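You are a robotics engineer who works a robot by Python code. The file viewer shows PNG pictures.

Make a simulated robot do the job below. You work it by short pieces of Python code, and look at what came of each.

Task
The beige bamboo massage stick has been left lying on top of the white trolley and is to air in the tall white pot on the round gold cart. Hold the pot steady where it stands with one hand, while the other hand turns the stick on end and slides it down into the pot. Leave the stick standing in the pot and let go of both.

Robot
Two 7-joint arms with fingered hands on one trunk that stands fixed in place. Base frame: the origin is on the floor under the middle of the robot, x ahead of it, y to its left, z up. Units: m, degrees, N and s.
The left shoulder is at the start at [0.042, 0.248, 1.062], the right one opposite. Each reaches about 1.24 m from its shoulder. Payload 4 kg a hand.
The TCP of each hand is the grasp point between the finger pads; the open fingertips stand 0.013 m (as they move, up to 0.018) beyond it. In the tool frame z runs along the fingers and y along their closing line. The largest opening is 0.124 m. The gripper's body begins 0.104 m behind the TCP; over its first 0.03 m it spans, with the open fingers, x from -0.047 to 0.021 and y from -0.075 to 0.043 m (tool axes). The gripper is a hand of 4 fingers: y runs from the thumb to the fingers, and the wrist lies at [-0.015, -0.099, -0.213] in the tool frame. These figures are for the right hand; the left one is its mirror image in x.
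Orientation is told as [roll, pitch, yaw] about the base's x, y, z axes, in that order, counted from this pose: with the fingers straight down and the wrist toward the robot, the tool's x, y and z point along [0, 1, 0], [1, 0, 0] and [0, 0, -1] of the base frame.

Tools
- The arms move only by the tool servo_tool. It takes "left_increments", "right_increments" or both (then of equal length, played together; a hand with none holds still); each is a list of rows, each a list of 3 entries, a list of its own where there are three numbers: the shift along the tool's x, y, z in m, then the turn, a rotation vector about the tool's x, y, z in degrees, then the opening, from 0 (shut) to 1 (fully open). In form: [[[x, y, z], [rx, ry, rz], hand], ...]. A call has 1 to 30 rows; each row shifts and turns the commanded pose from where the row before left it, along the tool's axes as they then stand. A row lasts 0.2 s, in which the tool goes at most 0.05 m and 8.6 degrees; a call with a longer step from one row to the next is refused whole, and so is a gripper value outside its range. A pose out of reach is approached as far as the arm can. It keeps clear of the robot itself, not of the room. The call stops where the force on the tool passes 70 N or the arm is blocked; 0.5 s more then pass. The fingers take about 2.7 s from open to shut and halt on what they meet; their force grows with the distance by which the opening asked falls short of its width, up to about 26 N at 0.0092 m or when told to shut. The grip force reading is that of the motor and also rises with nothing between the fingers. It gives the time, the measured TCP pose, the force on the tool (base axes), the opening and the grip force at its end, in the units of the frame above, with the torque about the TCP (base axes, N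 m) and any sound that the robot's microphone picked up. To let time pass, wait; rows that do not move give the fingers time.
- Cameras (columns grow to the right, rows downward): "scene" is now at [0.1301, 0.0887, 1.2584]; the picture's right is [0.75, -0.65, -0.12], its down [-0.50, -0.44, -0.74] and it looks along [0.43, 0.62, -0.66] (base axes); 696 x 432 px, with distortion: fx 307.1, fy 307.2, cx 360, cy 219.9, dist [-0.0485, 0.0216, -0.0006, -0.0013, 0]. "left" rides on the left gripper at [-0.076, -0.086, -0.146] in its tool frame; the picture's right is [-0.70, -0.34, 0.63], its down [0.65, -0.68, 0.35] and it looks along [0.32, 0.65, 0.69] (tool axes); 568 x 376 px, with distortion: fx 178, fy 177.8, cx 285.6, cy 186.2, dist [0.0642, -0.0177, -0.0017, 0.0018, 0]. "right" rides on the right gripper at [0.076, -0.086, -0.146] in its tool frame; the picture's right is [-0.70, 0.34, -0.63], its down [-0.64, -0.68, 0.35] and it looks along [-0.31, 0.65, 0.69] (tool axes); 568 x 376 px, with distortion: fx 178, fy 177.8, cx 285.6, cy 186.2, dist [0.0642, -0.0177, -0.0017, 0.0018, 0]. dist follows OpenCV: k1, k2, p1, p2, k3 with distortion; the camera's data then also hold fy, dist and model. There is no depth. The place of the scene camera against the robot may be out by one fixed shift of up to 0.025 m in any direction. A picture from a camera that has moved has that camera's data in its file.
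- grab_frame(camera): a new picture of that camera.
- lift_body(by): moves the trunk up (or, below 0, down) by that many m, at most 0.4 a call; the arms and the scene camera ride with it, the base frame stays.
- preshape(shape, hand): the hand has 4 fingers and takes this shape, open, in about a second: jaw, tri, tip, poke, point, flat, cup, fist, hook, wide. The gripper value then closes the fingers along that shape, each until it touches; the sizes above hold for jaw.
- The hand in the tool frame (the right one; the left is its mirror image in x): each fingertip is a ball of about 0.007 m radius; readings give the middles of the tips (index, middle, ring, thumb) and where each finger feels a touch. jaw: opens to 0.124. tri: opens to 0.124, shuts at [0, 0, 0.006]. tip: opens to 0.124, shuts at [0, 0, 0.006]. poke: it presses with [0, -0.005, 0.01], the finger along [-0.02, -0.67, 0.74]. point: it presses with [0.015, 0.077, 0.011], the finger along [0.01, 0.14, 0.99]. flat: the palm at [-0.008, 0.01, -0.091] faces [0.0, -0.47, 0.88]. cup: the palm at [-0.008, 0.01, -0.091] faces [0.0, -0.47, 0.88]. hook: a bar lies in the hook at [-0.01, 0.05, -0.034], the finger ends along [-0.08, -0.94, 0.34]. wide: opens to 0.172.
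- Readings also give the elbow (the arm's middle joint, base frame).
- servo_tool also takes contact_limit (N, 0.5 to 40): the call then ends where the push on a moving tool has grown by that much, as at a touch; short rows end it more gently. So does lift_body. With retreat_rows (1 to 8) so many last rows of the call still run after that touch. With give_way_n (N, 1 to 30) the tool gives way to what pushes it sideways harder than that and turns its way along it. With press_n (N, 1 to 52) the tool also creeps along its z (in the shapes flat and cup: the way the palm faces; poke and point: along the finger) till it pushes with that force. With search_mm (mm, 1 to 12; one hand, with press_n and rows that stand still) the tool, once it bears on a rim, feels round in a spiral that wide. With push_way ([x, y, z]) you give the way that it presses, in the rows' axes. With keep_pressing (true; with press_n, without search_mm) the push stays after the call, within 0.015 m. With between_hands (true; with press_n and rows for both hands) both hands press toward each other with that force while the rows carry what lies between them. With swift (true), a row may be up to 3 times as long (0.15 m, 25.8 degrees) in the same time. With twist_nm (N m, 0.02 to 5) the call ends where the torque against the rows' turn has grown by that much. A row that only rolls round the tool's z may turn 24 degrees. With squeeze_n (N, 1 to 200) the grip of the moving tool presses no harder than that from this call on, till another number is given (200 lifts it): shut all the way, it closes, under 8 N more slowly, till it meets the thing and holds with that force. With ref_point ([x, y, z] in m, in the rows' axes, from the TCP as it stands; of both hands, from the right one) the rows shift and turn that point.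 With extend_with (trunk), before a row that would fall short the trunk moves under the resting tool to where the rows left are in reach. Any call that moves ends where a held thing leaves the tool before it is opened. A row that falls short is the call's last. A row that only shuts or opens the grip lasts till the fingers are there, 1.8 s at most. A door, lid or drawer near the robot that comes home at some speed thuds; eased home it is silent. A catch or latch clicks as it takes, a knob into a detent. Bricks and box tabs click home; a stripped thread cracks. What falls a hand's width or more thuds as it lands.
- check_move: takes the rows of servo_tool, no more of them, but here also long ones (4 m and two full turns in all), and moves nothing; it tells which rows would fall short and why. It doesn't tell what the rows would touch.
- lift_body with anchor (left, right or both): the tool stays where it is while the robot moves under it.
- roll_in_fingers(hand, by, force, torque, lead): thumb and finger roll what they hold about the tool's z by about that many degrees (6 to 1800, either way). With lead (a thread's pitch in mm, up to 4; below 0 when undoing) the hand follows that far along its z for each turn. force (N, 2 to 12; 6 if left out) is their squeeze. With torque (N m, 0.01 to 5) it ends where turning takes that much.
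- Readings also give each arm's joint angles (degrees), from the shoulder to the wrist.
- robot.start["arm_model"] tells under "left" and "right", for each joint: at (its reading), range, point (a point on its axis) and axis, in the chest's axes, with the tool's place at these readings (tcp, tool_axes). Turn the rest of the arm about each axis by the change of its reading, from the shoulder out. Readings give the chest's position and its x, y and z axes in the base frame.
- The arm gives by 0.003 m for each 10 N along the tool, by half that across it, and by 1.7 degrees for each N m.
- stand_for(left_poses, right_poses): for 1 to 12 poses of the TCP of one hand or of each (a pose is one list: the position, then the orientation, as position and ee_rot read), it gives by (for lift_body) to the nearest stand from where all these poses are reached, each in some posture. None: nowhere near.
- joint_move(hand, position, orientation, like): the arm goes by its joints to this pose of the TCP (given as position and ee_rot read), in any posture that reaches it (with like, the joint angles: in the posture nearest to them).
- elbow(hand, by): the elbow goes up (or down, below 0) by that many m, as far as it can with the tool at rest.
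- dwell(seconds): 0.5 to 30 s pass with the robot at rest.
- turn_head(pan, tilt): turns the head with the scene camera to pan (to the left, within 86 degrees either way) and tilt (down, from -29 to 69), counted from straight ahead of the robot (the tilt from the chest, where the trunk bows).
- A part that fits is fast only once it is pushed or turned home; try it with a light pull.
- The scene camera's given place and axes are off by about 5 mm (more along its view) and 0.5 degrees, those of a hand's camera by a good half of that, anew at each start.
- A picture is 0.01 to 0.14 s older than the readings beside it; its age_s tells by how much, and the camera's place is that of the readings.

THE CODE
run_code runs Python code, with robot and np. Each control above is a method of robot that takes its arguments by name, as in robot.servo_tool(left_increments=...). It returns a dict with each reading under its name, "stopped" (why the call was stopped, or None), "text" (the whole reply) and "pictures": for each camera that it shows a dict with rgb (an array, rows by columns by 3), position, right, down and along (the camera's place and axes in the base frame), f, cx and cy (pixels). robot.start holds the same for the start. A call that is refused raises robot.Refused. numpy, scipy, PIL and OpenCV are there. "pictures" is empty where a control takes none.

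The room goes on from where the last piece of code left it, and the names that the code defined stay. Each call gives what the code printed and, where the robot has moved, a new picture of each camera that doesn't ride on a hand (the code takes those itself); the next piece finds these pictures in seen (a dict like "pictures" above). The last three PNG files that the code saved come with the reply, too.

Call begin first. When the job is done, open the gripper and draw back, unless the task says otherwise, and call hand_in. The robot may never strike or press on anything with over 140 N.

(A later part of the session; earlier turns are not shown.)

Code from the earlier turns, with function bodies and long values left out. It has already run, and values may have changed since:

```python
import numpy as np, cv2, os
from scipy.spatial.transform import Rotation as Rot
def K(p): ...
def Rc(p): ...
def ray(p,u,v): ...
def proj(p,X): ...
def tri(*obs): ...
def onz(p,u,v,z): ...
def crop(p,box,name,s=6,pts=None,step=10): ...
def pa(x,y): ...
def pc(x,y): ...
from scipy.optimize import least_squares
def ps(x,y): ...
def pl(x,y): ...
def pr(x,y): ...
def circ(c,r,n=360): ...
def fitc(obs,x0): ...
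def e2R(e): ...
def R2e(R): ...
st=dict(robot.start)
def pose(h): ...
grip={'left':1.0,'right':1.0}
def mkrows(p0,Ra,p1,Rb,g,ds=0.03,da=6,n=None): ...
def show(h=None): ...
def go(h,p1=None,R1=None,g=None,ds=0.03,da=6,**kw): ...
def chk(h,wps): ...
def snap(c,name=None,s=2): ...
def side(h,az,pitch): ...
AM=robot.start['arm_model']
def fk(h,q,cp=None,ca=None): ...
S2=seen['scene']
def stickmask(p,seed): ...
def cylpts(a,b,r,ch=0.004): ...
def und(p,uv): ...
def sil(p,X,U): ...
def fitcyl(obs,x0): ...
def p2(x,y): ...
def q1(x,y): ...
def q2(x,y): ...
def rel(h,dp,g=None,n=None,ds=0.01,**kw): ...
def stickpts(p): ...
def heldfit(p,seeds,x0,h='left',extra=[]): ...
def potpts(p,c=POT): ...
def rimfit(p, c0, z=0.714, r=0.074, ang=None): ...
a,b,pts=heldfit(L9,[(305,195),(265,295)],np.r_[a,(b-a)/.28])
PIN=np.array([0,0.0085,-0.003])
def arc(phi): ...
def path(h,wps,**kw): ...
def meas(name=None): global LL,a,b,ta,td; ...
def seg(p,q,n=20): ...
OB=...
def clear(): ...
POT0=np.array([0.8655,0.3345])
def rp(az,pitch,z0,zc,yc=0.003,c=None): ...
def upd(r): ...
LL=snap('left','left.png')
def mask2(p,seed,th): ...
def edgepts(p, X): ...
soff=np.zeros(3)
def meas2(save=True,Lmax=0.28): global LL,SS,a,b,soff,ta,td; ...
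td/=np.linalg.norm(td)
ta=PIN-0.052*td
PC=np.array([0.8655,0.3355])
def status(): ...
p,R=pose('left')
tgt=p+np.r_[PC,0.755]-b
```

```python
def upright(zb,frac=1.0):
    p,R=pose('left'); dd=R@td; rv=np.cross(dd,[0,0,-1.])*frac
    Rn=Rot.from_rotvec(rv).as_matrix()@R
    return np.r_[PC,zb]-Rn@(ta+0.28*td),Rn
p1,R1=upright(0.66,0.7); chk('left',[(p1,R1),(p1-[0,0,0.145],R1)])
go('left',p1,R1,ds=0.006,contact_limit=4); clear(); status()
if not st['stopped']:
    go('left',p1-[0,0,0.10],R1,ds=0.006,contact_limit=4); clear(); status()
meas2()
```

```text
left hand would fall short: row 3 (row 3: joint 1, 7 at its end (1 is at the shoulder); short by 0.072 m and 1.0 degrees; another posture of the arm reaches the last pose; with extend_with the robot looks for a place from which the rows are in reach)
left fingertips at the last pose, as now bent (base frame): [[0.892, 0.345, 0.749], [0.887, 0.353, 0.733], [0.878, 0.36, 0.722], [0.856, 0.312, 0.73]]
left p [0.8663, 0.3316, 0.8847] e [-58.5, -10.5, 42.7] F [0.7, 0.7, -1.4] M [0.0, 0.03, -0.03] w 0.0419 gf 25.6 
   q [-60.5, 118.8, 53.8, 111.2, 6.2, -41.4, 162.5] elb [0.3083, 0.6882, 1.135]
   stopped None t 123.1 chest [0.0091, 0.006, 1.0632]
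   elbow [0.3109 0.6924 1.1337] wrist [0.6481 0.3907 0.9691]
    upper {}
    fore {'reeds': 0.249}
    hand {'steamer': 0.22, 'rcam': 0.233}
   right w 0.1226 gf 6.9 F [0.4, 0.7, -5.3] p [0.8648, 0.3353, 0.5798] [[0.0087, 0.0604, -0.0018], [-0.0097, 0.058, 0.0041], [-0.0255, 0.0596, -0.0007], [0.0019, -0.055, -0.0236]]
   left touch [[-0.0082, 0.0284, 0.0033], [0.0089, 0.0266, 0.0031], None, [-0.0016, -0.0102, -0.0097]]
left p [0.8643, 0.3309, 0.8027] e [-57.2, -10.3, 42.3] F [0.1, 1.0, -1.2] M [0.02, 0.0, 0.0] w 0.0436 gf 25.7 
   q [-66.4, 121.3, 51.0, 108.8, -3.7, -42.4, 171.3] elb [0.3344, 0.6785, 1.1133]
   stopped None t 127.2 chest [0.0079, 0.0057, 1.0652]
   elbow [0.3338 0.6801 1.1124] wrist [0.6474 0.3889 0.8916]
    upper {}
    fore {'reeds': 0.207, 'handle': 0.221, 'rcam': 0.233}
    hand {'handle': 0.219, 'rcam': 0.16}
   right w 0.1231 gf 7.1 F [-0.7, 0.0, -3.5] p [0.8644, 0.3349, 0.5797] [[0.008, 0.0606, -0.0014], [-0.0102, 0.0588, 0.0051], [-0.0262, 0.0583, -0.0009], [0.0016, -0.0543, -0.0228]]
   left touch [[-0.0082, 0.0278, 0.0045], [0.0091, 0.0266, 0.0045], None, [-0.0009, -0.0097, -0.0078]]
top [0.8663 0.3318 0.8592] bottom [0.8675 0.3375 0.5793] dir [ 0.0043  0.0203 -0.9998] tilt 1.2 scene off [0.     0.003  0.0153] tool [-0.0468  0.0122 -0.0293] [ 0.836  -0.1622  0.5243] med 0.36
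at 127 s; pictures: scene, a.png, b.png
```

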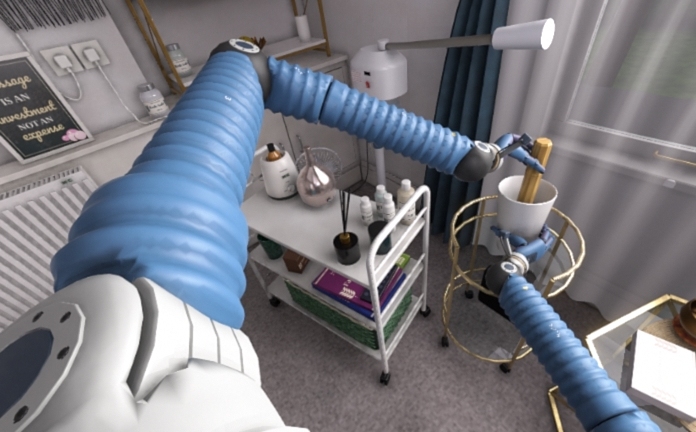

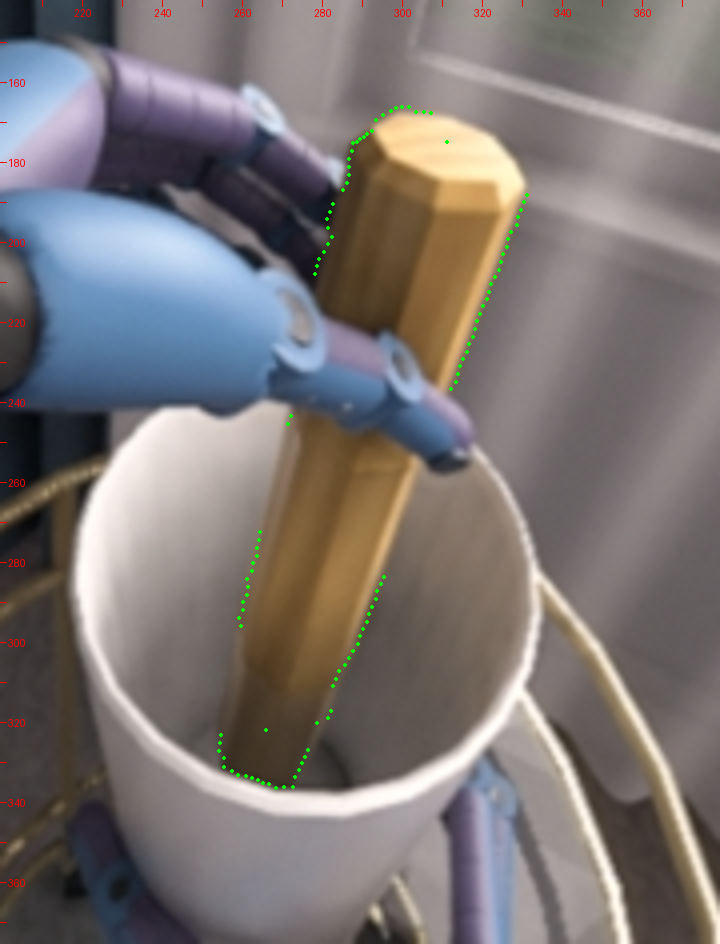

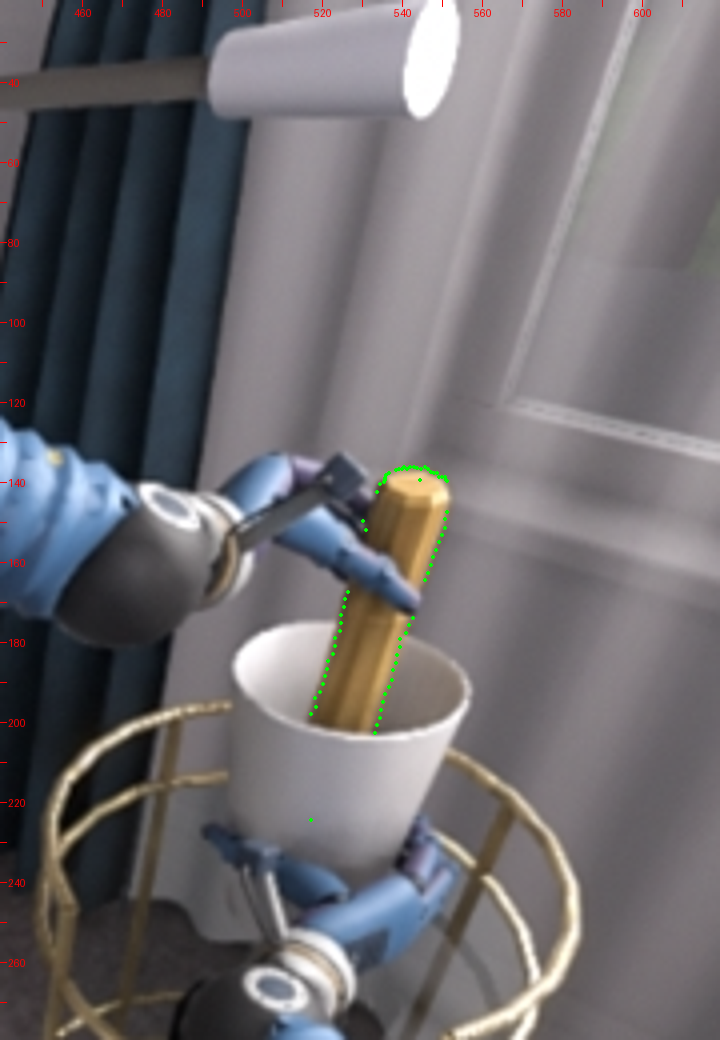

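```python
def rimS(c0=None):
    sc=snap('scene'); return rimfit(sc,POT0+[.008,.008],ang=np.r_[np.arange(90,330,6)])
print('ref',rimfit(S2,POT0,ang=np.arange(90,330,6)),'now',rimS())
r=upd(robot.dwell(seconds=1)); print(r['right_mean force'],r['right_moment'],r['right_position'],r['right_ee_rot'])
for i in range(4):
    r=upd(robot.servo_tool(right_increments=mkrows(*pose('right'),pose('right')[0]-[0,0,0.001],pose('right')[1],grip['right'],n=2)+[[[0,0,0],[0,0,0],grip['right']]]*4))
    print(r['right_mean force'],r['right_moment'],r['right_position'],r['right_grip_force'],r.get('right_touch'),rimS())
    if r['right_mean force'][2]>0.5: break
sc=snap('scene'); crop(sc,(430,120,660,310),'b.png',5,pts=potpts(sc,POT0))
```

```text
ref [0.8713 0.3365 0.075 ] now [0.8857 0.3487 0.0749]
[-0.1, -0.26, -4.26] [0.1, -0.02, 0.02] [0.8644, 0.3349, 0.5797] [78.2, 0.5, -45.1]
[-0.32, -0.03, -3.75] [0.08, -0.02, 0.05] [0.8661, 0.3343, 0.578] 7.1 [[0.0089, 0.0609, 0.0001], [-0.0096, 0.059, 0.0038], None, [0.0021, -0.0548, -0.0231]] [0.8815 0.3455 0.0751]
[-0.55, -0.12, -4.0] [0.05, -0.04, 0.03] [0.8646, 0.3333, 0.5774] 6.9 [[0.0082, 0.061, 0.0], [-0.0094, 0.059, 0.004], None, [0.0018, -0.0553, -0.0233]] [0.8797 0.3429 0.0751]
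[-0.22, -0.17, -3.17] [0.02, -0.06, 0.05] [0.8657, 0.3323, 0.5762] 7.1 [[0.0082, 0.0607, 0.0001], [-0.009, 0.0593, 0.0045], None, [0.0018, -0.0549, -0.0227]] [0.8764 0.3405 0.0751]
[-0.69, -0.67, -2.75] [0.08, -0.06, 0.03] [0.8657, 0.3363, 0.5753] 6.5 [[0.0086, 0.0611, -0.0012], [-0.0089, 0.059, 0.0043], [-0.0247, 0.0585, 0.0004], [0.0012, -0.055, -0.023]] [0.8735 0.3397 0.0749]
at 134 s; pictures: scene, b.png
```

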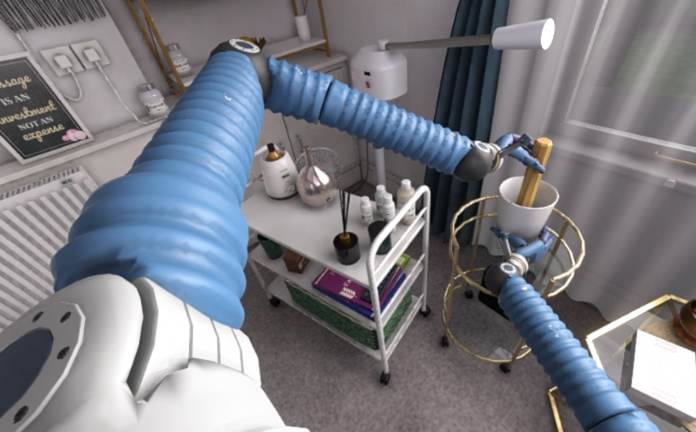

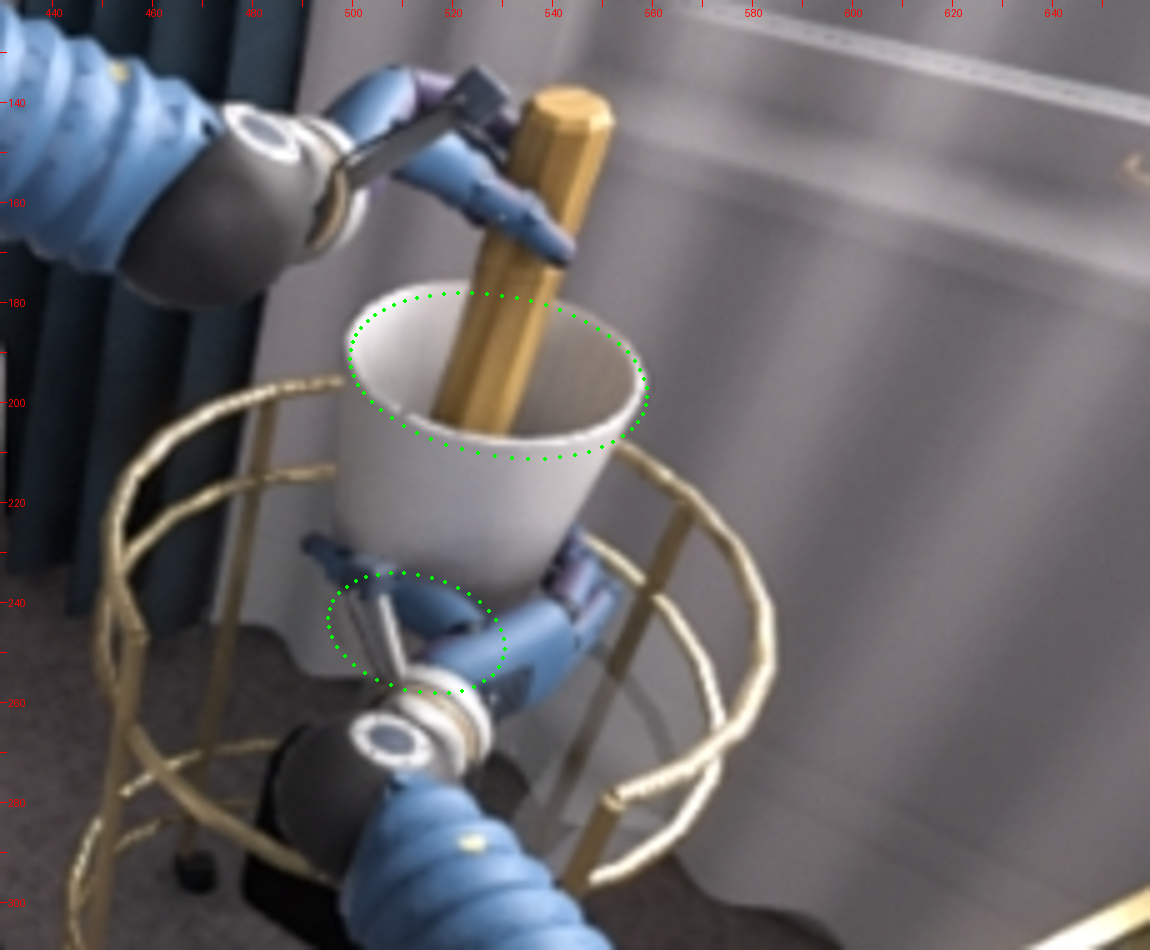

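```python
for i in range(4):
    r=upd(robot.servo_tool(right_increments=mkrows(*pose('right'),pose('right')[0]-[0,0,0.0007],pose('right')[1],grip['right'],n=2)+[[[0,0,0],[0,0,0],grip['right']]]*3))
    print(r['right_mean force'],r['right_position'],r['right_grip_force'],r.get('right_touch'),rimS())
    if r['right_mean force'][2]>-0.7: break
rng=np.array(AM['left']['range'])
q0=np.array(st['left_joint angles']); pf,Rf,_=fk('left',q0); pm,Rm=pose('left'); dp=pm-pf
def ik(pt,Rt,qi):
    mid=rng.mean(1); half=(rng[:,1]-rng[:,0])/2
    def f(q):
        p,R,J=fk('left',q); m=np.minimum(q-rng[:,0],rng[:,1]-q)
        return np.r_[(p+dp-pt)*3000,np.degrees(Rot.from_matrix(R.T@Rt).as_rotvec())*10,np.maximum(0,20-m)*0.1]
    s=least_squares(f,qi); q=s.x; return q,np.minimum(q-rng[:,0],rng[:,1]-q).min(),np.abs(s.fun[:6]).max()
for dy in [-40,-30,-20,-10,0,10,20,30,40]:
    Rn=Rot.from_euler('z',dy,degrees=True).as_matrix()@Rm
    pt=np.r_[PC,0.51]-Rn@(ta+0.28*td)
    q,m,e=ik(pt,Rn,q0); J=fk('left',q)[2]; print(dy,q.round(0),round(m,1),round(e,2),J[3],J[5])
```

```text
[-0.42, -0.57, -1.02] [0.8657, 0.3345, 0.5738] 7.2 [[0.0082, 0.0606, -0.001], [-0.009, 0.0593, 0.0034], None, [0.0017, -0.0548, -0.0227]] [0.8721 0.3384 0.0751]
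[-0.46, -0.06, -0.12] [0.8657, 0.3344, 0.5734] 7.1 [[0.0091, 0.0612, -0.0004], [-0.0092, 0.0591, 0.004], None, [0.0031, -0.0554, -0.0226]] [0.872  0.3384 0.0751]
-40 [-60. 135.  23.  87.  78.  34.  86.] 6.4 0.01 [0.4081 0.6064 1.1677] [0.7303 0.513  0.8224]
-30 [-58. 134.  23.  93. 102.  31.  66.] 8.0 0.01 [0.3989 0.6131 1.1757] [0.7011 0.4877 0.8224]
-20 [-87. 117.  70.  99. -25. -15. 174.] -20.9 0.12 [0.3088 0.6967 1.0207] [0.6767 0.4578 0.8224]
-10 [-77. 120.  57. 103. -19. -30. 178.] -11.1 0.07 [0.3305 0.6849 1.0601] [0.6579 0.424  0.8224]
0 [-74. 123.  52. 106. -11. -44. 178.] -7.5 0.05 [0.3513 0.67   1.0784] [0.6453 0.3875 0.8223]
10 [-73. 126.  50. 108.  -4. -56. 178.] -6.5 0.04 [0.3738 0.6521 1.0865] [0.6392 0.3493 0.8223]
20 [-73. 130.  51. 108.   2. -68. 179.] -7.4 0.04 [0.3964 0.6325 1.0851] [0.6398 0.3107 0.8223]
30 [-75. 133.  54. 108.   9. -79. 181.] -9.2 0.03 [0.4186 0.6111 1.0776] [0.6471 0.2727 0.8223]
40 [-77. 136.  57. 106.  15. -89. 182.] -11.4 0.03 [0.4396 0.5881 1.0659] [0.6609 0.2366 0.8223]
at 137 s; pictures: scene
```

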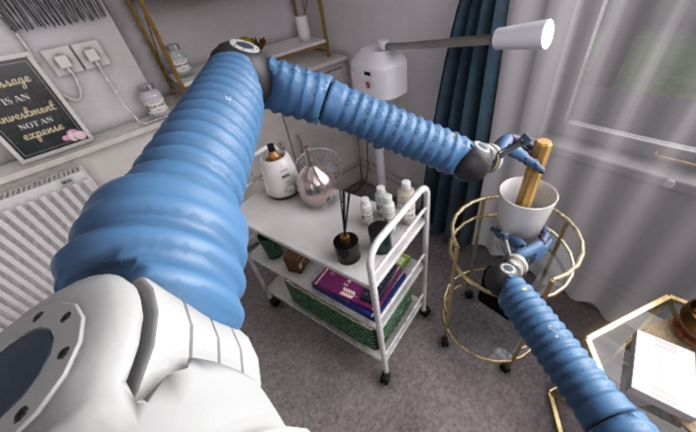

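```python
r=upd(robot.lift_body(by=-0.035,anchor='both')); show(); status(); print(st['chest axes'],st['trunk travel left (down, up)']); print(rimS())
```

```text
left p [0.8623, 0.3324, 0.8043] e [-57.3, -10.3, 42.6] F [-0.2, 0.0, -2.5] M [-0.01, 0.02, -0.01] w 0.0419 gf 25.9 
   q [-59.1, 119.8, 49.9, 111.5, 0.9, -42.4, 167.7] elb [0.324, 0.6872, 1.096]
right p [0.8658, 0.3342, 0.5737] e [78.1, 0.3, -45.0] F [-0.8, 0.0, -2.1] M [0.06, -0.02, 0.03] w 0.1221 gf 7.0 
   q [51.2, -6.3, -65.7, 66.4, -45.0, -54.1, 165.9] elb [0.39, -0.1617, 0.6404]
   stopped None t 138.2 chest [0.0179, 0.005, 1.0292]
   right w 0.1221 gf 7.0 F [-0.8, 0.0, -2.1] p [0.8658, 0.3342, 0.5737] [[0.0088, 0.0609, 0.0003], [-0.0085, 0.0586, 0.0038], None, [0.0027, -0.0549, -0.0229]]
   left touch [[-0.0079, 0.0276, 0.0039], [0.0095, 0.0273, 0.0038], [0.0222, 0.0209, 0.0055], [-0.0012, -0.0099, -0.0102]]
[[0.9792, -0.0009, -0.2031], [0.0, 1.0, -0.0046], [0.2031, 0.0045, 0.9792]] [-0.19, 0.288]
[0.8734 0.3388 0.0751]
at 138 s; pictures: scene
```

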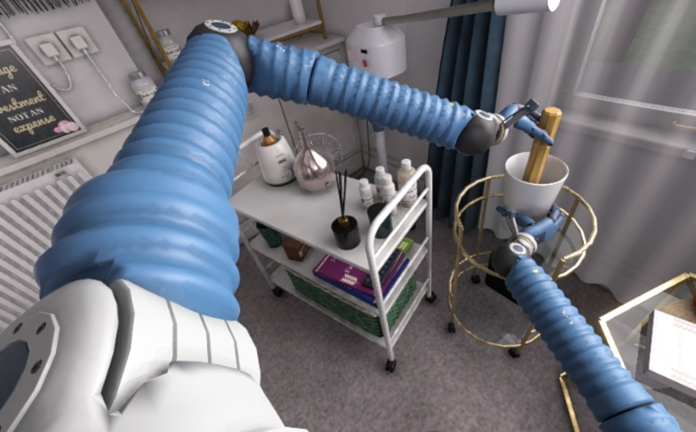

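```python
r=upd(robot.lift_body(by=-0.025,anchor='both')); show(); status(); print(rimS())
r=upd(robot.dwell(seconds=0.5)); print(r['right_mean force'],r['left_mean force'])
p,R=pose('left'); chk('left',[(p-[0,0,0.075],R)])
meas2(); clear(); print(fk('right',st['right_joint angles'])[2][3:])
```

```text
left p [0.8622, 0.3315, 0.8026] e [-57.2, -10.4, 42.4] F [0.0, 0.6, -2.5] M [-0.03, -0.02, 0.03] w 0.0421 gf 26.2 
   q [-54.6, 118.8, 49.8, 113.1, 4.2, -42.5, 164.7] elb [0.318, 0.691, 1.0789]
right p [0.8645, 0.3341, 0.5735] e [78.1, 0.2, -45.1] F [0.7, -1.5, -1.1] M [0.01, -0.01, 0.01] w 0.1221 gf 7.3 
   q [52.9, -5.8, -64.7, 70.1, -43.2, -55.7, 162.4] elb [0.3976, -0.1628, 0.6128]
   stopped None t 139.3 chest [0.0248, 0.0043, 1.0036]
   right w 0.1221 gf 7.3 F [0.7, -1.5, -1.1] p [0.8645, 0.3341, 0.5735] [[0.0085, 0.062, 0.0002], [-0.0096, 0.0591, 0.004], None, [0.0021, -0.055, -0.0232]]
   left touch [[-0.0083, 0.0278, 0.0057], [0.0083, 0.0265, 0.0039], [0.0211, 0.0203, 0.0037], [-0.0022, -0.0101, -0.009]]
[0.8731 0.338  0.0749]
[0.83, -1.1, -1.15] [-0.02, -0.22, -2.58]
every row is in reach
left fingertips at the last pose, as now bent (base frame): [[0.891, 0.346, 0.738], [0.886, 0.354, 0.723], [0.873, 0.361, 0.712], [0.854, 0.313, 0.719]]
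top [0.8652 0.3311 0.8603] bottom [0.8646 0.3376 0.5804] dir [-0.0021  0.0233 -0.9997] tilt 1.3 scene off [-0.0003  0.003   0.0144] tool [-0.0491  0.0122 -0.0288] [ 0.8397 -0.1666  0.5169] med 0.28
   elbow [0.3236 0.6913 1.0771] wrist [0.6478 0.3876 0.8914]
    upper {}
    fore {'reeds': 0.189, 'handle': 0.217, 'rcam': 0.232}
    hand {'handle': 0.219, 'rcam': 0.159}
[[ 0.399  -0.1624  0.6106]
 [ 0.4897 -0.035   0.5891]
 [ 0.6435  0.2523  0.6087]
 [ 0.6973  0.2593  0.5997]]
at 140 s; pictures: scene, a.png, b.png
```

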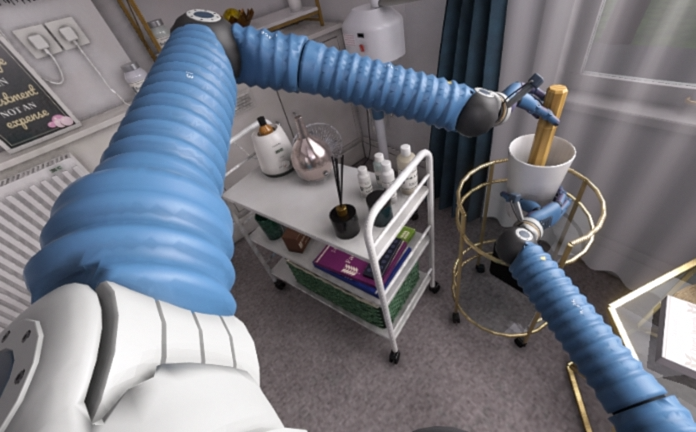

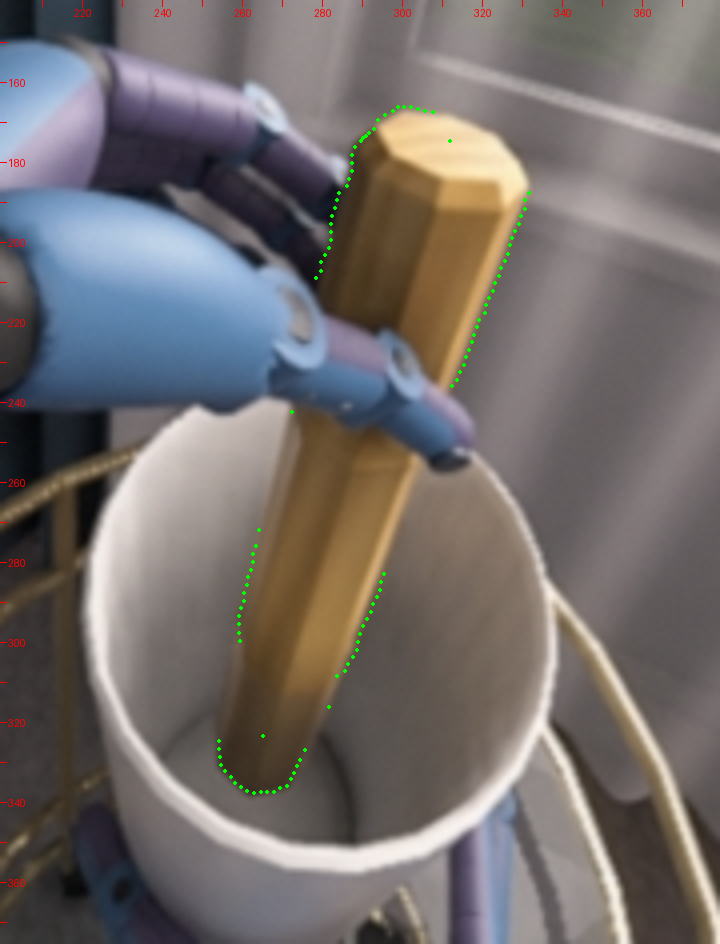

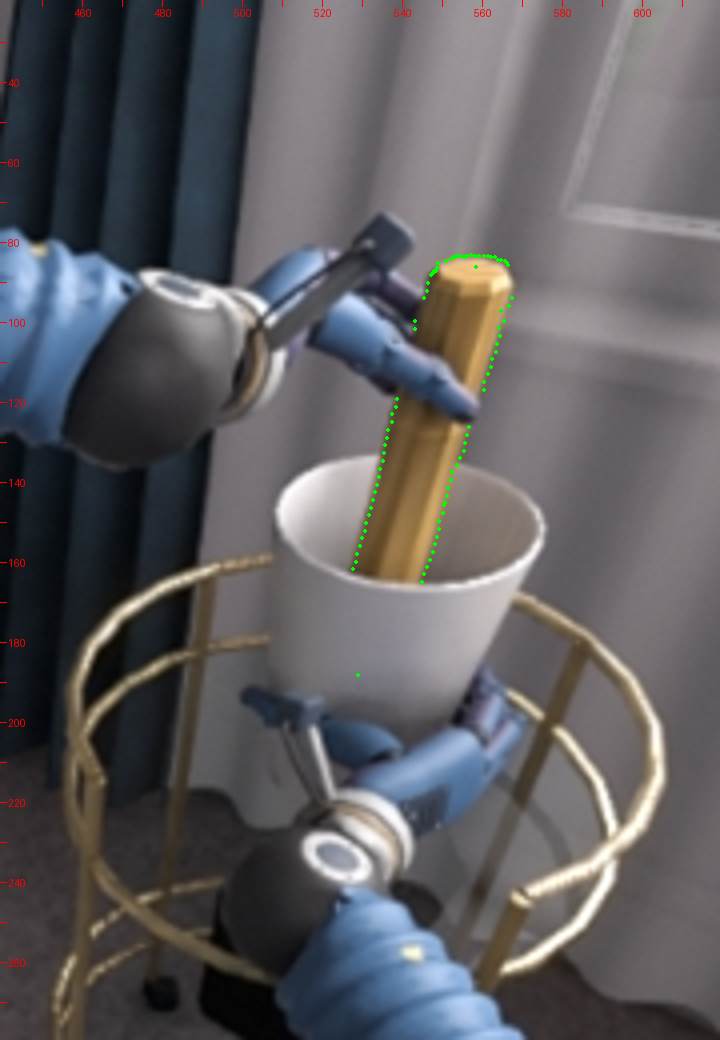

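```python
rel('right',[0,0,-0.0006],n=2)
rel('left',[0.002,0.001,-0.047],ds=0.004,contact_limit=3); status()
if not st['stopped']:
    r=rel('left',[0,0,-0.028],ds=0.001,contact_limit=2); status()
r=upd(robot.dwell(seconds=1)); print(r['right_mean force'],r['left_mean force'],r['left_moment']); print(rimS())
meas2()
```

```text
right p [0.8649, 0.3343, 0.5729] e [78.1, 0.2, -45.1] F [-1.1, -1.1, 0.9] M [-0.03, -0.04, -0.03] w 0.1221 gf 6.5 
   q [55.4, -4.8, -68.3, 70.3, -40.8, -57.7, 164.7] elb [0.4105, -0.1708, 0.6193]
   stopped None t 140.7 chest [0.0234, 0.004, 1.0029]
   touch [[0.0091, 0.0612, 0.0001], [-0.0089, 0.0587, 0.0036], None, [0.0029, -0.0556, -0.021]] []
left p [0.8647, 0.3325, 0.7564] e [-57.2, -10.5, 42.4] F [0.4, 1.0, -1.7] M [-0.02, 0.03, -0.02] w 0.0433 gf 26.1 
   q [-59.8, 119.4, 51.0, 111.4, -1.5, -42.8, 168.6] elb [0.3326, 0.6864, 1.0539]
   stopped None t 143.6 chest [0.0235, 0.0041, 1.0028]
   touch [[-0.0075, 0.0268, 0.004], [0.0087, 0.0261, 0.0038], [0.0223, 0.0216, 0.0046], [-0.0004, -0.0104, -0.0087]] []
   right w 0.1219 gf 7.3 F [-0.2, -0.5, 1.4] p [0.8649, 0.3342, 0.5726] [[0.0097, 0.0606, 0.0], [-0.0092, 0.0586, 0.0037], None, [0.003, -0.0554, -0.0222]]
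   left touch [[-0.0075, 0.0268, 0.004], [0.0087, 0.0261, 0.0038], [0.0223, 0.0216, 0.0046], [-0.0004, -0.0104, -0.0087]]
left p [0.8643, 0.3327, 0.7288] e [-57.3, -10.5, 42.4] F [-0.6, 0.1, -3.1] M [0.01, -0.02, 0.02] w 0.0403 gf 26.0 
   q [-63.0, 119.8, 51.6, 110.5, -4.9, -43.3, 171.0] elb [0.3383, 0.6846, 1.04]
   stopped None t 149.9 chest [0.0235, 0.0041, 1.0028]
   touch [[-0.0079, 0.0276, 0.0028], [0.0093, 0.0271, 0.0043], [0.0214, 0.0207, 0.0062], [-0.0022, -0.0085, -0.0105]] []
   right w 0.1213 gf 6.3 F [-2.1, 0.5, 0.3] p [0.8646, 0.3343, 0.5725] [[0.0084, 0.0611, 0.0], [-0.0087, 0.0595, 0.0051], [-0.0252, 0.0577, -0.0007], [0.0031, -0.0558, -0.0222]]
   left touch [[-0.0079, 0.0276, 0.0028], [0.0093, 0.0271, 0.0043], [0.0214, 0.0207, 0.0062], [-0.0022, -0.0085, -0.0105]]
[-1.64, 0.59, 0.56] [0.03, 0.1, -1.79] [0.04, -0.01, 0.0]
[0.8728 0.339  0.0752]
top [0.8699 0.3343 0.7863] bottom [0.8557 0.3378 0.5067] dir [-0.0505  0.0125 -0.9986] tilt 3.0 scene off [0.0005 0.0025 0.0136] tool [-0.0481  0.0156 -0.0279] [ 0.8444 -0.2103  0.4926] med 0.32
at 151 s; pictures: scene, a.png, b.png
```

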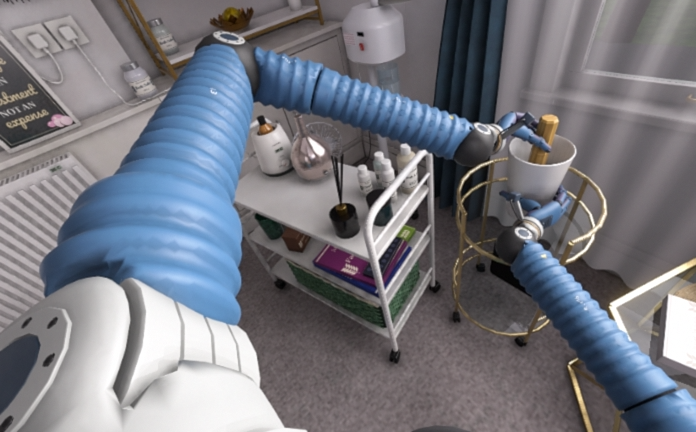

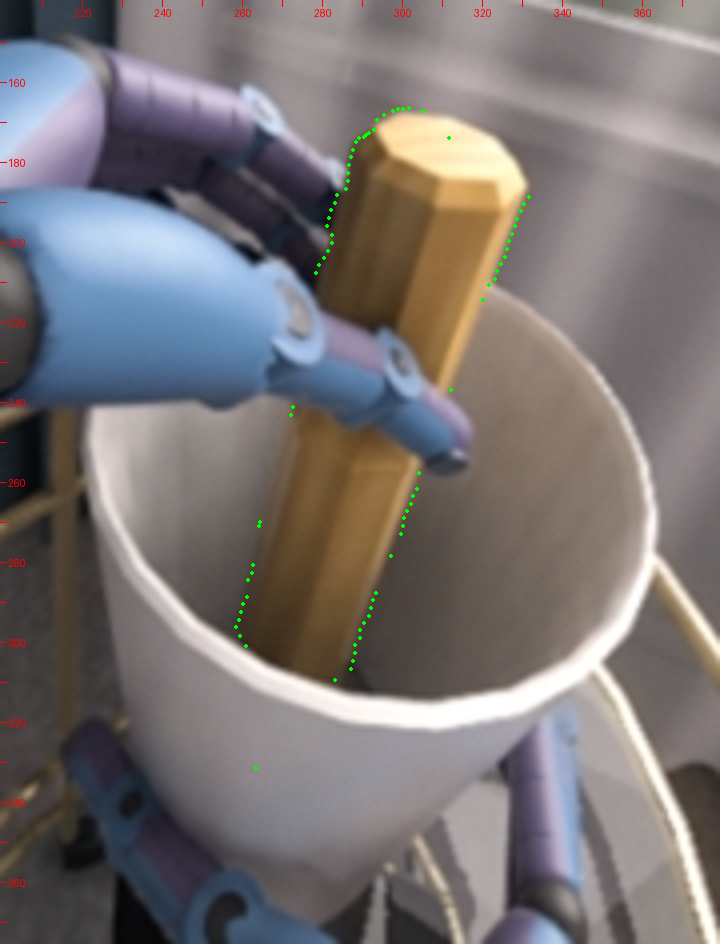

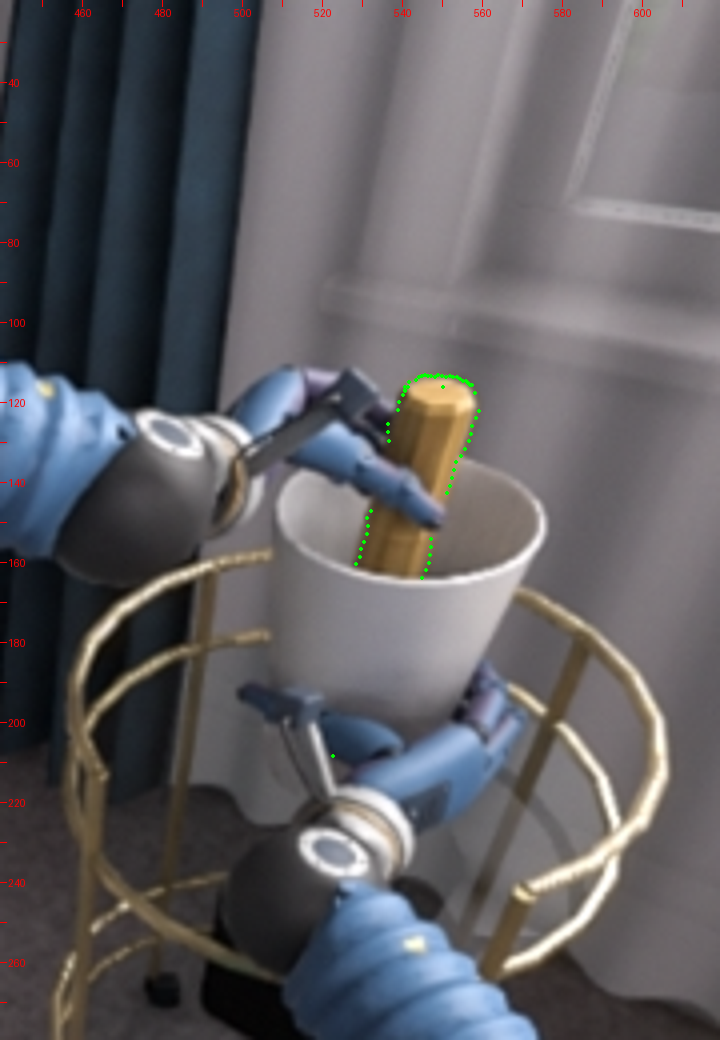

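```python
for i in range(12):
    r=upd(robot.servo_tool(left_increments=mkrows(*pose('left'),pose('left')[0]-[0,0,0.001],pose('left')[1],0.0,n=1)+[[[0,0,0],[0,0,0],0.0]]*4))
    print(r['left_mean force'],r['left_moment'],r['left_position'],r['left_joint angles'],r.get('left_touch'),r['right_force'],r['stopped'])
    if r['left_mean force'][2]>-0.3: break
status(); print(rimS()); meas2()
```

```text
[-0.19, 0.18, -1.83] [0.0, 0.02, -0.01] [0.8634, 0.3324, 0.7281] [-63.1, 119.9, 51.7, 110.4, -5.0, -43.3, 171.1] [[-0.0085, 0.0282, 0.0058], [0.0091, 0.0265, 0.0039], None, [-0.0014, -0.0084, -0.0096]] [-0.4, 0.6, 0.5] None
[-0.14, 0.07, -0.15] [0.0, 0.04, 0.0] [0.8636, 0.3324, 0.7277] [-63.2, 119.9, 51.7, 110.3, -4.9, -43.3, 171.1] [[-0.0092, 0.028, 0.0038], [0.0089, 0.0267, 0.0042], None, [-0.0016, -0.0095, -0.0097]] [-1.2, -0.6, 0.8] None
   right w 0.1223 gf 6.9 F [-1.2, -0.6, 0.8] p [0.8648, 0.3342, 0.5725] [[0.0087, 0.0616, -0.0026], [-0.0094, 0.059, 0.0047], [-0.0249, 0.0589, -0.0002], [0.0028, -0.0539, -0.022]]
   left touch [[-0.0092, 0.028, 0.0038], [0.0089, 0.0267, 0.0042], None, [-0.0016, -0.0095, -0.0097]]
[0.8736 0.3386 0.075 ]
top [0.8708 0.3333 0.7856] bottom [0.8559 0.3373 0.506 ] dir [-0.053   0.0142 -0.9985] tilt 3.1 scene off [0.0005 0.003  0.0134] tool [-0.0492  0.0164 -0.0268] [ 0.8457 -0.2111  0.4901] med 0.3
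at 154 s; pictures: scene, a.png, b.png
```

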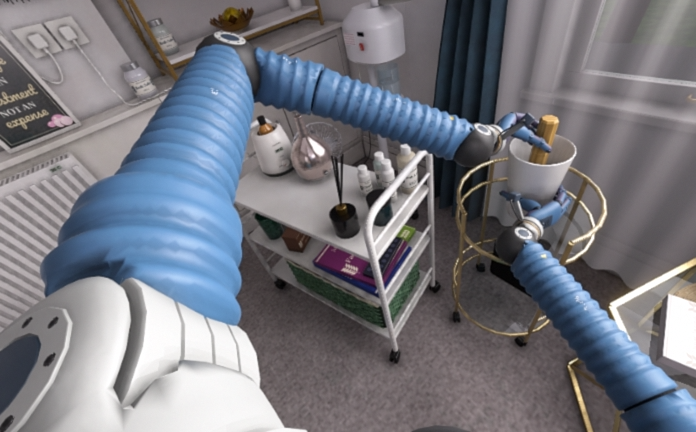

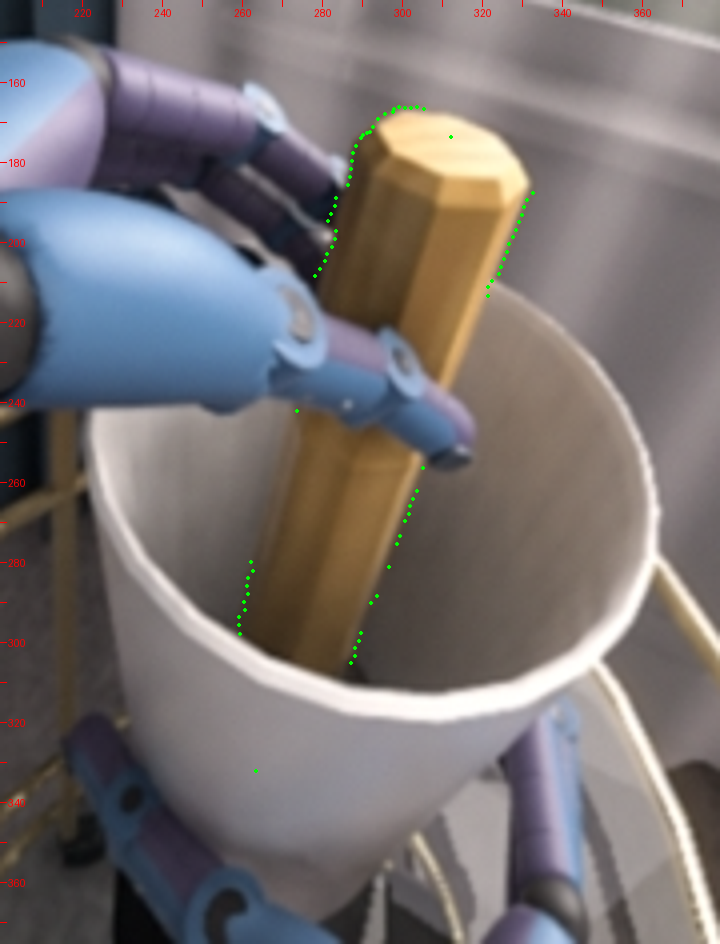

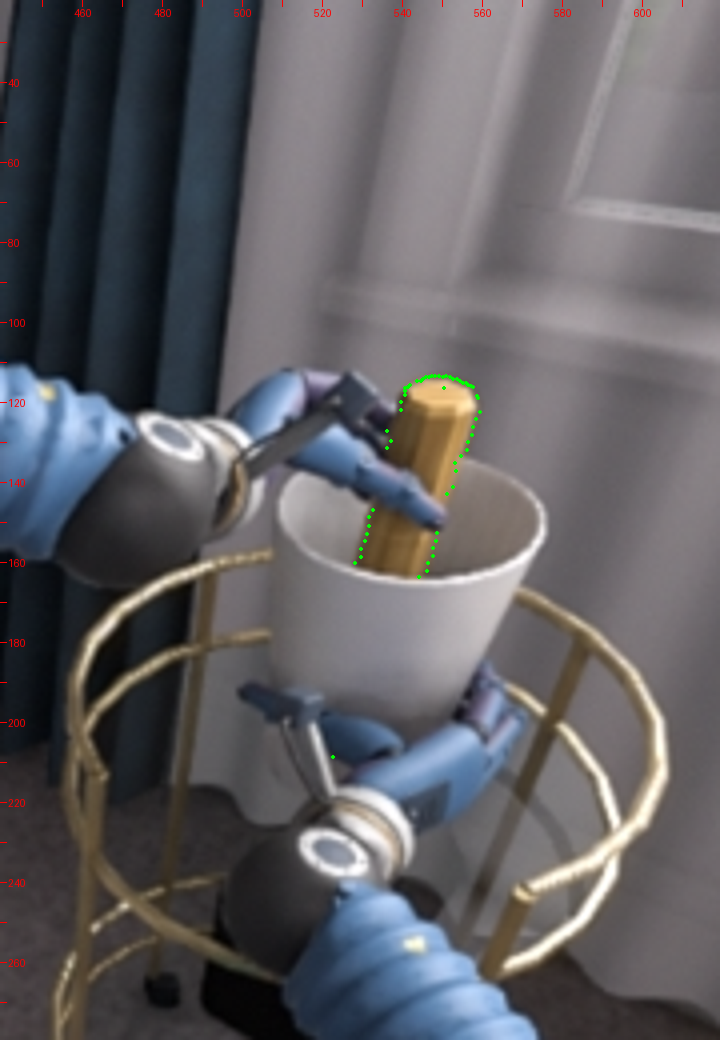

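```python
for g in [0.30,0.35,0.39,0.44,0.56]:
    grip['left']=g
    r=upd(robot.servo_tool(left_increments=[[[0,0,0],[0,0,0],g]]*3))
    print(g,r['left_gripper_width'],r['left_grip_force'],r['left_mean force'],r.get('left_touch'),r['stopped'],[ (k,r[k]) for k in r if 'sound' in k or 'heard' in k])
r=upd(robot.dwell(seconds=1.5)); print(r['text'])
LL=snap('left','left.png'); sc=snap('scene'); crop(sc,(440,70,640,260),'b.png',5)
```

```text
0.3 0.0419 15.0 [-0.25, -0.08, -0.08] [[-0.0076, 0.0274, 0.0047], [0.008, 0.026, 0.0045], None, [-0.0025, -0.0093, -0.0099]] None []
0.35 0.0441 0.1 [-0.56, -0.14, 0.19] [[-0.0088, 0.0279, 0.0047], [0.0077, 0.0255, 0.0044], None, [-0.0028, -0.0106, -0.0082]] None []
0.39 0.0472 3.2 [-0.08, 0.14, 0.24] [[-0.0089, 0.0271, 0.0038], None, None, [-0.0016, -0.0123, -0.0089]] None []
0.44 0.0533 0.0 [-0.02, 0.18, -0.06] None None []
0.56 0.0702 0.1 [-0.14, -0.12, -0.28] None None []
clock: 161.2
left_position: [0.8631, 0.3324, 0.7267]
left_ee_rot: [-57.3, -10.4, 42.4]
left_force: [1.9, 0.2, -0.8]
left_mean force: [-0.06, 0.17, -0.33]
left_moment: [-0.03, -0.01, 0.03]
left_gripper_width: 0.0703
left_grip_force: 0.0
left_shape: jaw
left_fingertips: [[-0.0082, 0.0403, 0.005], [0.0092, 0.0425, 0.0059], [0.0263, 0.0421, -0.0002], [0.0, -0.0436, 0.0054]]
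left_joint angles: [-63.3, 119.9, 51.7, 110.4, -5.1, -43.4, 171.2]
left_elbow: [0.3392, 0.6857, 1.0408]
right_position: [0.8651, 0.3341, 0.5725]
right_ee_rot: [77.9, 0.3, -44.9]
right_force: [-0.5, 0.3, 0.6]
right_mean force: [-0.41, -0.23, 0.38]
right_moment: [-0.01, -0.03, 0.02]
right_gripper_width: 0.1218
right_grip_force: 6.6
right_shape: wide
right_fingertips: [[0.0091, 0.0657, 0.0055], [-0.0083, 0.0654, 0.0049], [-0.0254, 0.0644, -0.0007], [-0.0001, -0.0685, 0.0015]]
right_touch: [[0.009, 0.0609, -0.0007], [-0.0095, 0.0601, 0.0047], [-0.0245, 0.0594, 0.0006], [0.0034, -0.0541, -0.0223]]
right_joint angles: [55.4, -4.8, -68.3, 70.3, -40.8, -57.7, 164.6]
right_elbow: [0.4106, -0.1717, 0.6216]
trunk travel left (down, up): [-0.165, 0.313]
chest position: [0.0234, 0.004, 1.0028]
chest axes: [[0.9715, -0.001, -0.237], [0.0, 1.0, -0.0044], [0.237, 0.0042, 0.9715]]
head pan, tilt: [49.7, 35.5]
at 161 s; pictures: scene, left.png, b.png
```

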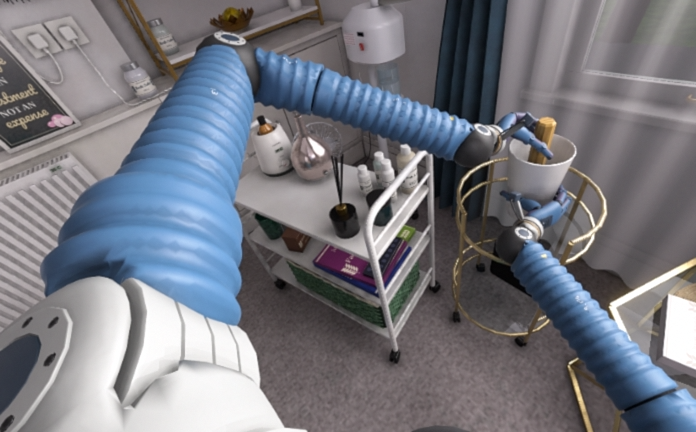

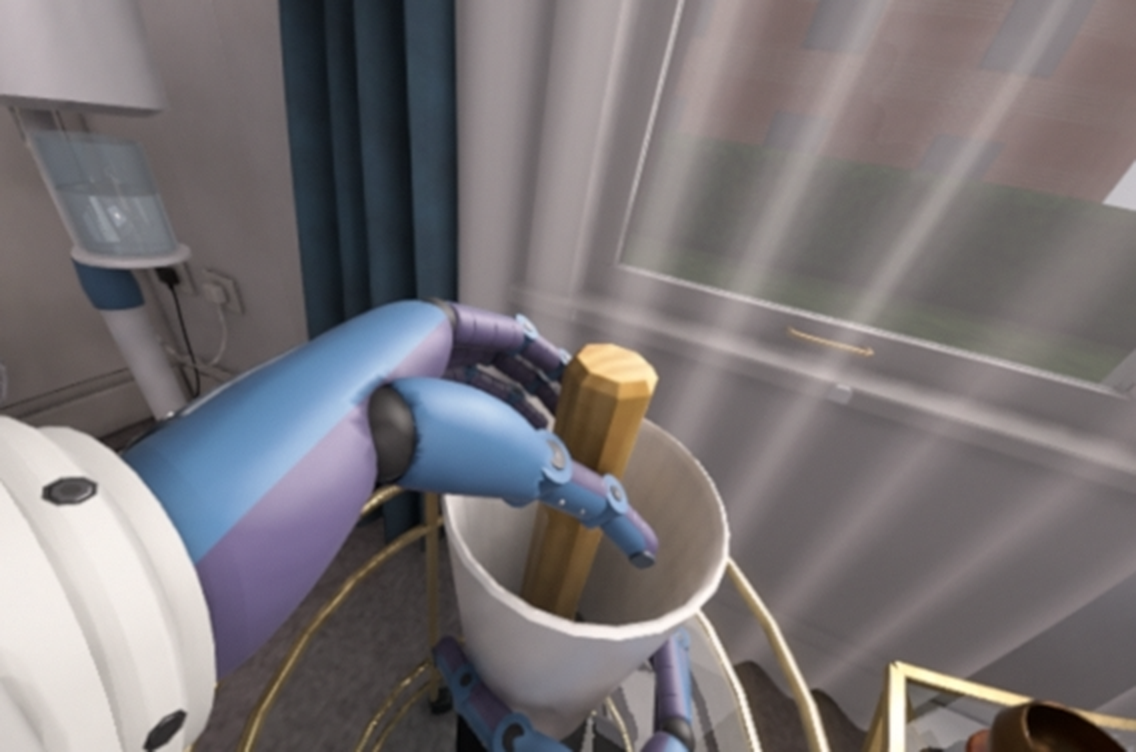

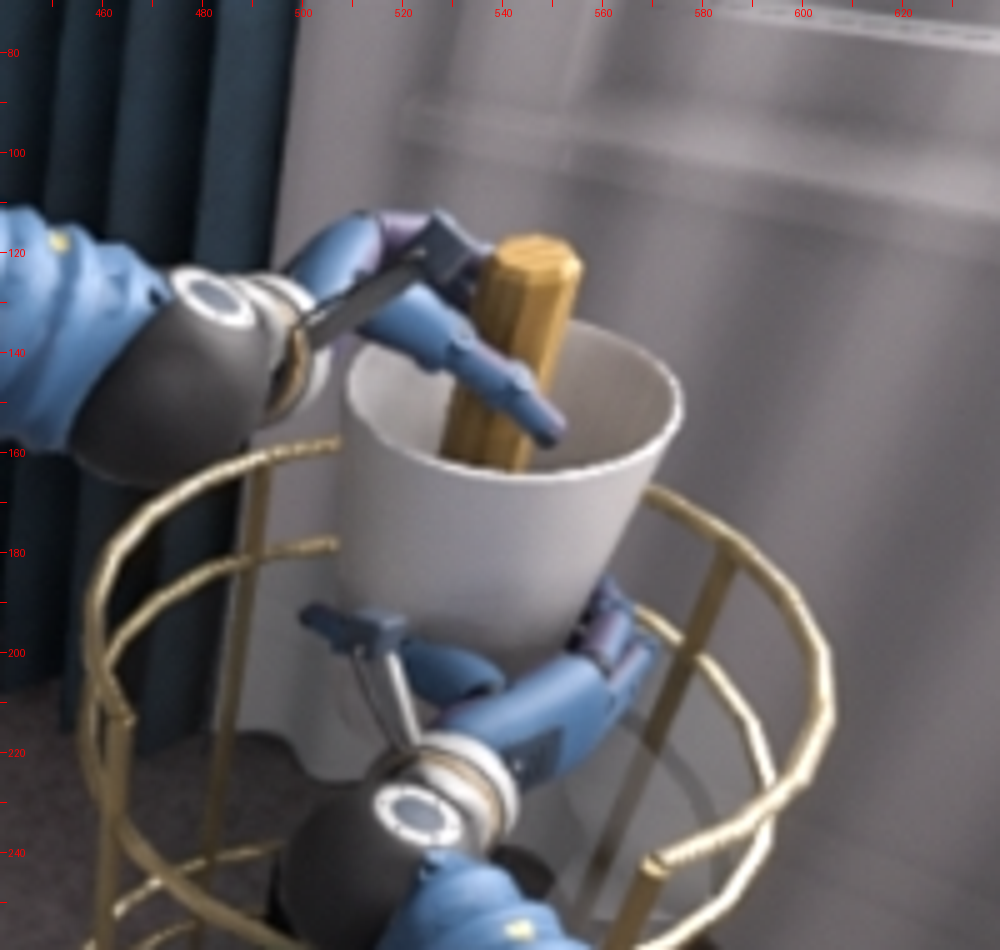

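```python
for g in [0.73,0.77,0.85,1.0]:
    grip['right']=g
    r=upd(robot.servo_tool(right_increments=[[[0,0,0],[0,0,0],g]]*3))
    print(g,r['right_gripper_width'],r['right_grip_force'],r['right_mean force'],r.get('right_touch'),r.get('left_touch'),r['stopped'])
f45=np.array([1,1,0])/np.sqrt(2); l45=np.array([1,-1,0])/np.sqrt(2)
rel('right',-0.02*f45-0.002*l45,n=6)
print(rimS())
rel('left',[0,0,0.03],n=8)
rel('left',[0,0,0],g=0.75,n=2)
rel('left',[-0.008,0.007,0.07],n=10)
LL=snap('left','left.png'); sc=snap('scene'); crop(sc,(440,70,640,260),'b.png',5); print(rimS())
```

```text
0.73 0.1341 7.1 [0.09, -0.04, -0.19] [[0.009, 0.0609, -0.0006], [-0.0081, 0.0586, 0.0037], None, [0.0036, -0.051, -0.0283]] None None
0.77 0.132 1.7 [0.98, -1.14, 0.25] [[0.0093, 0.0594, 0.0031], [-0.0091, 0.058, 0.0037], None, [0.0041, -0.0477, -0.0352]] None None
0.85 0.1508 0.0 [0.08, -0.3, -0.37] None None None
1.0 0.1718 0.0 [-0.21, 0.08, 0.17] None None None
right p [0.8488, 0.3215, 0.573] e [78.0, 0.1, -45.1] F [-0.5, 0.4, 0.7] M [0.01, -0.01, 0.01] w 0.1718 gf 0.0 
   q [59.5, -1.2, -76.3, 74.0, -35.7, -62.9, 169.1] elb [0.4389, -0.2035, 0.6405]
   stopped None t 168.5 chest [0.0235, 0.0038, 1.0028]
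   touch None []
[0.8722 0.34   0.075 ]
left p [0.8647, 0.3319, 0.7564] e [-57.2, -10.4, 42.4] F [0.2, -0.2, 0.8] M [0.01, -0.03, -0.02] w 0.0703 gf 0.0 
   q [-60.0, 119.2, 51.3, 111.5, -1.4, -42.9, 168.4] elb [0.3316, 0.6881, 1.0518]
   stopped None t 170.6 chest [0.0234, 0.0039, 1.0028]
   touch None []
left p [0.8648, 0.3319, 0.7565] e [-57.3, -10.4, 42.4] F [-0.2, -0.7, 0.0] M [0.0, 0.03, -0.02] w 0.0935 gf 0.0 
   q [-60.0, 119.2, 51.3, 111.5, -1.4, -42.9, 168.4] elb [0.3316, 0.6881, 1.0518]
   stopped None t 171.9 chest [0.0235, 0.0038, 1.0028]
   touch None []
left p [0.8565, 0.3398, 0.827] e [-57.2, -10.4, 42.4] F [-0.3, -0.1, -0.4] M [0.03, 0.0, 0.03] w 0.0927 gf 0.0 
   q [-51.8, 117.1, 49.8, 114.2, 7.5, -41.7, 161.3] elb [0.3055, 0.6965, 1.0828]
   stopped None t 174.3 chest [0.0233, 0.0039, 1.0028]
   touch None []
[0.8722 0.3399 0.075 ]
at 174 s; pictures: scene, left.png, b.png
```

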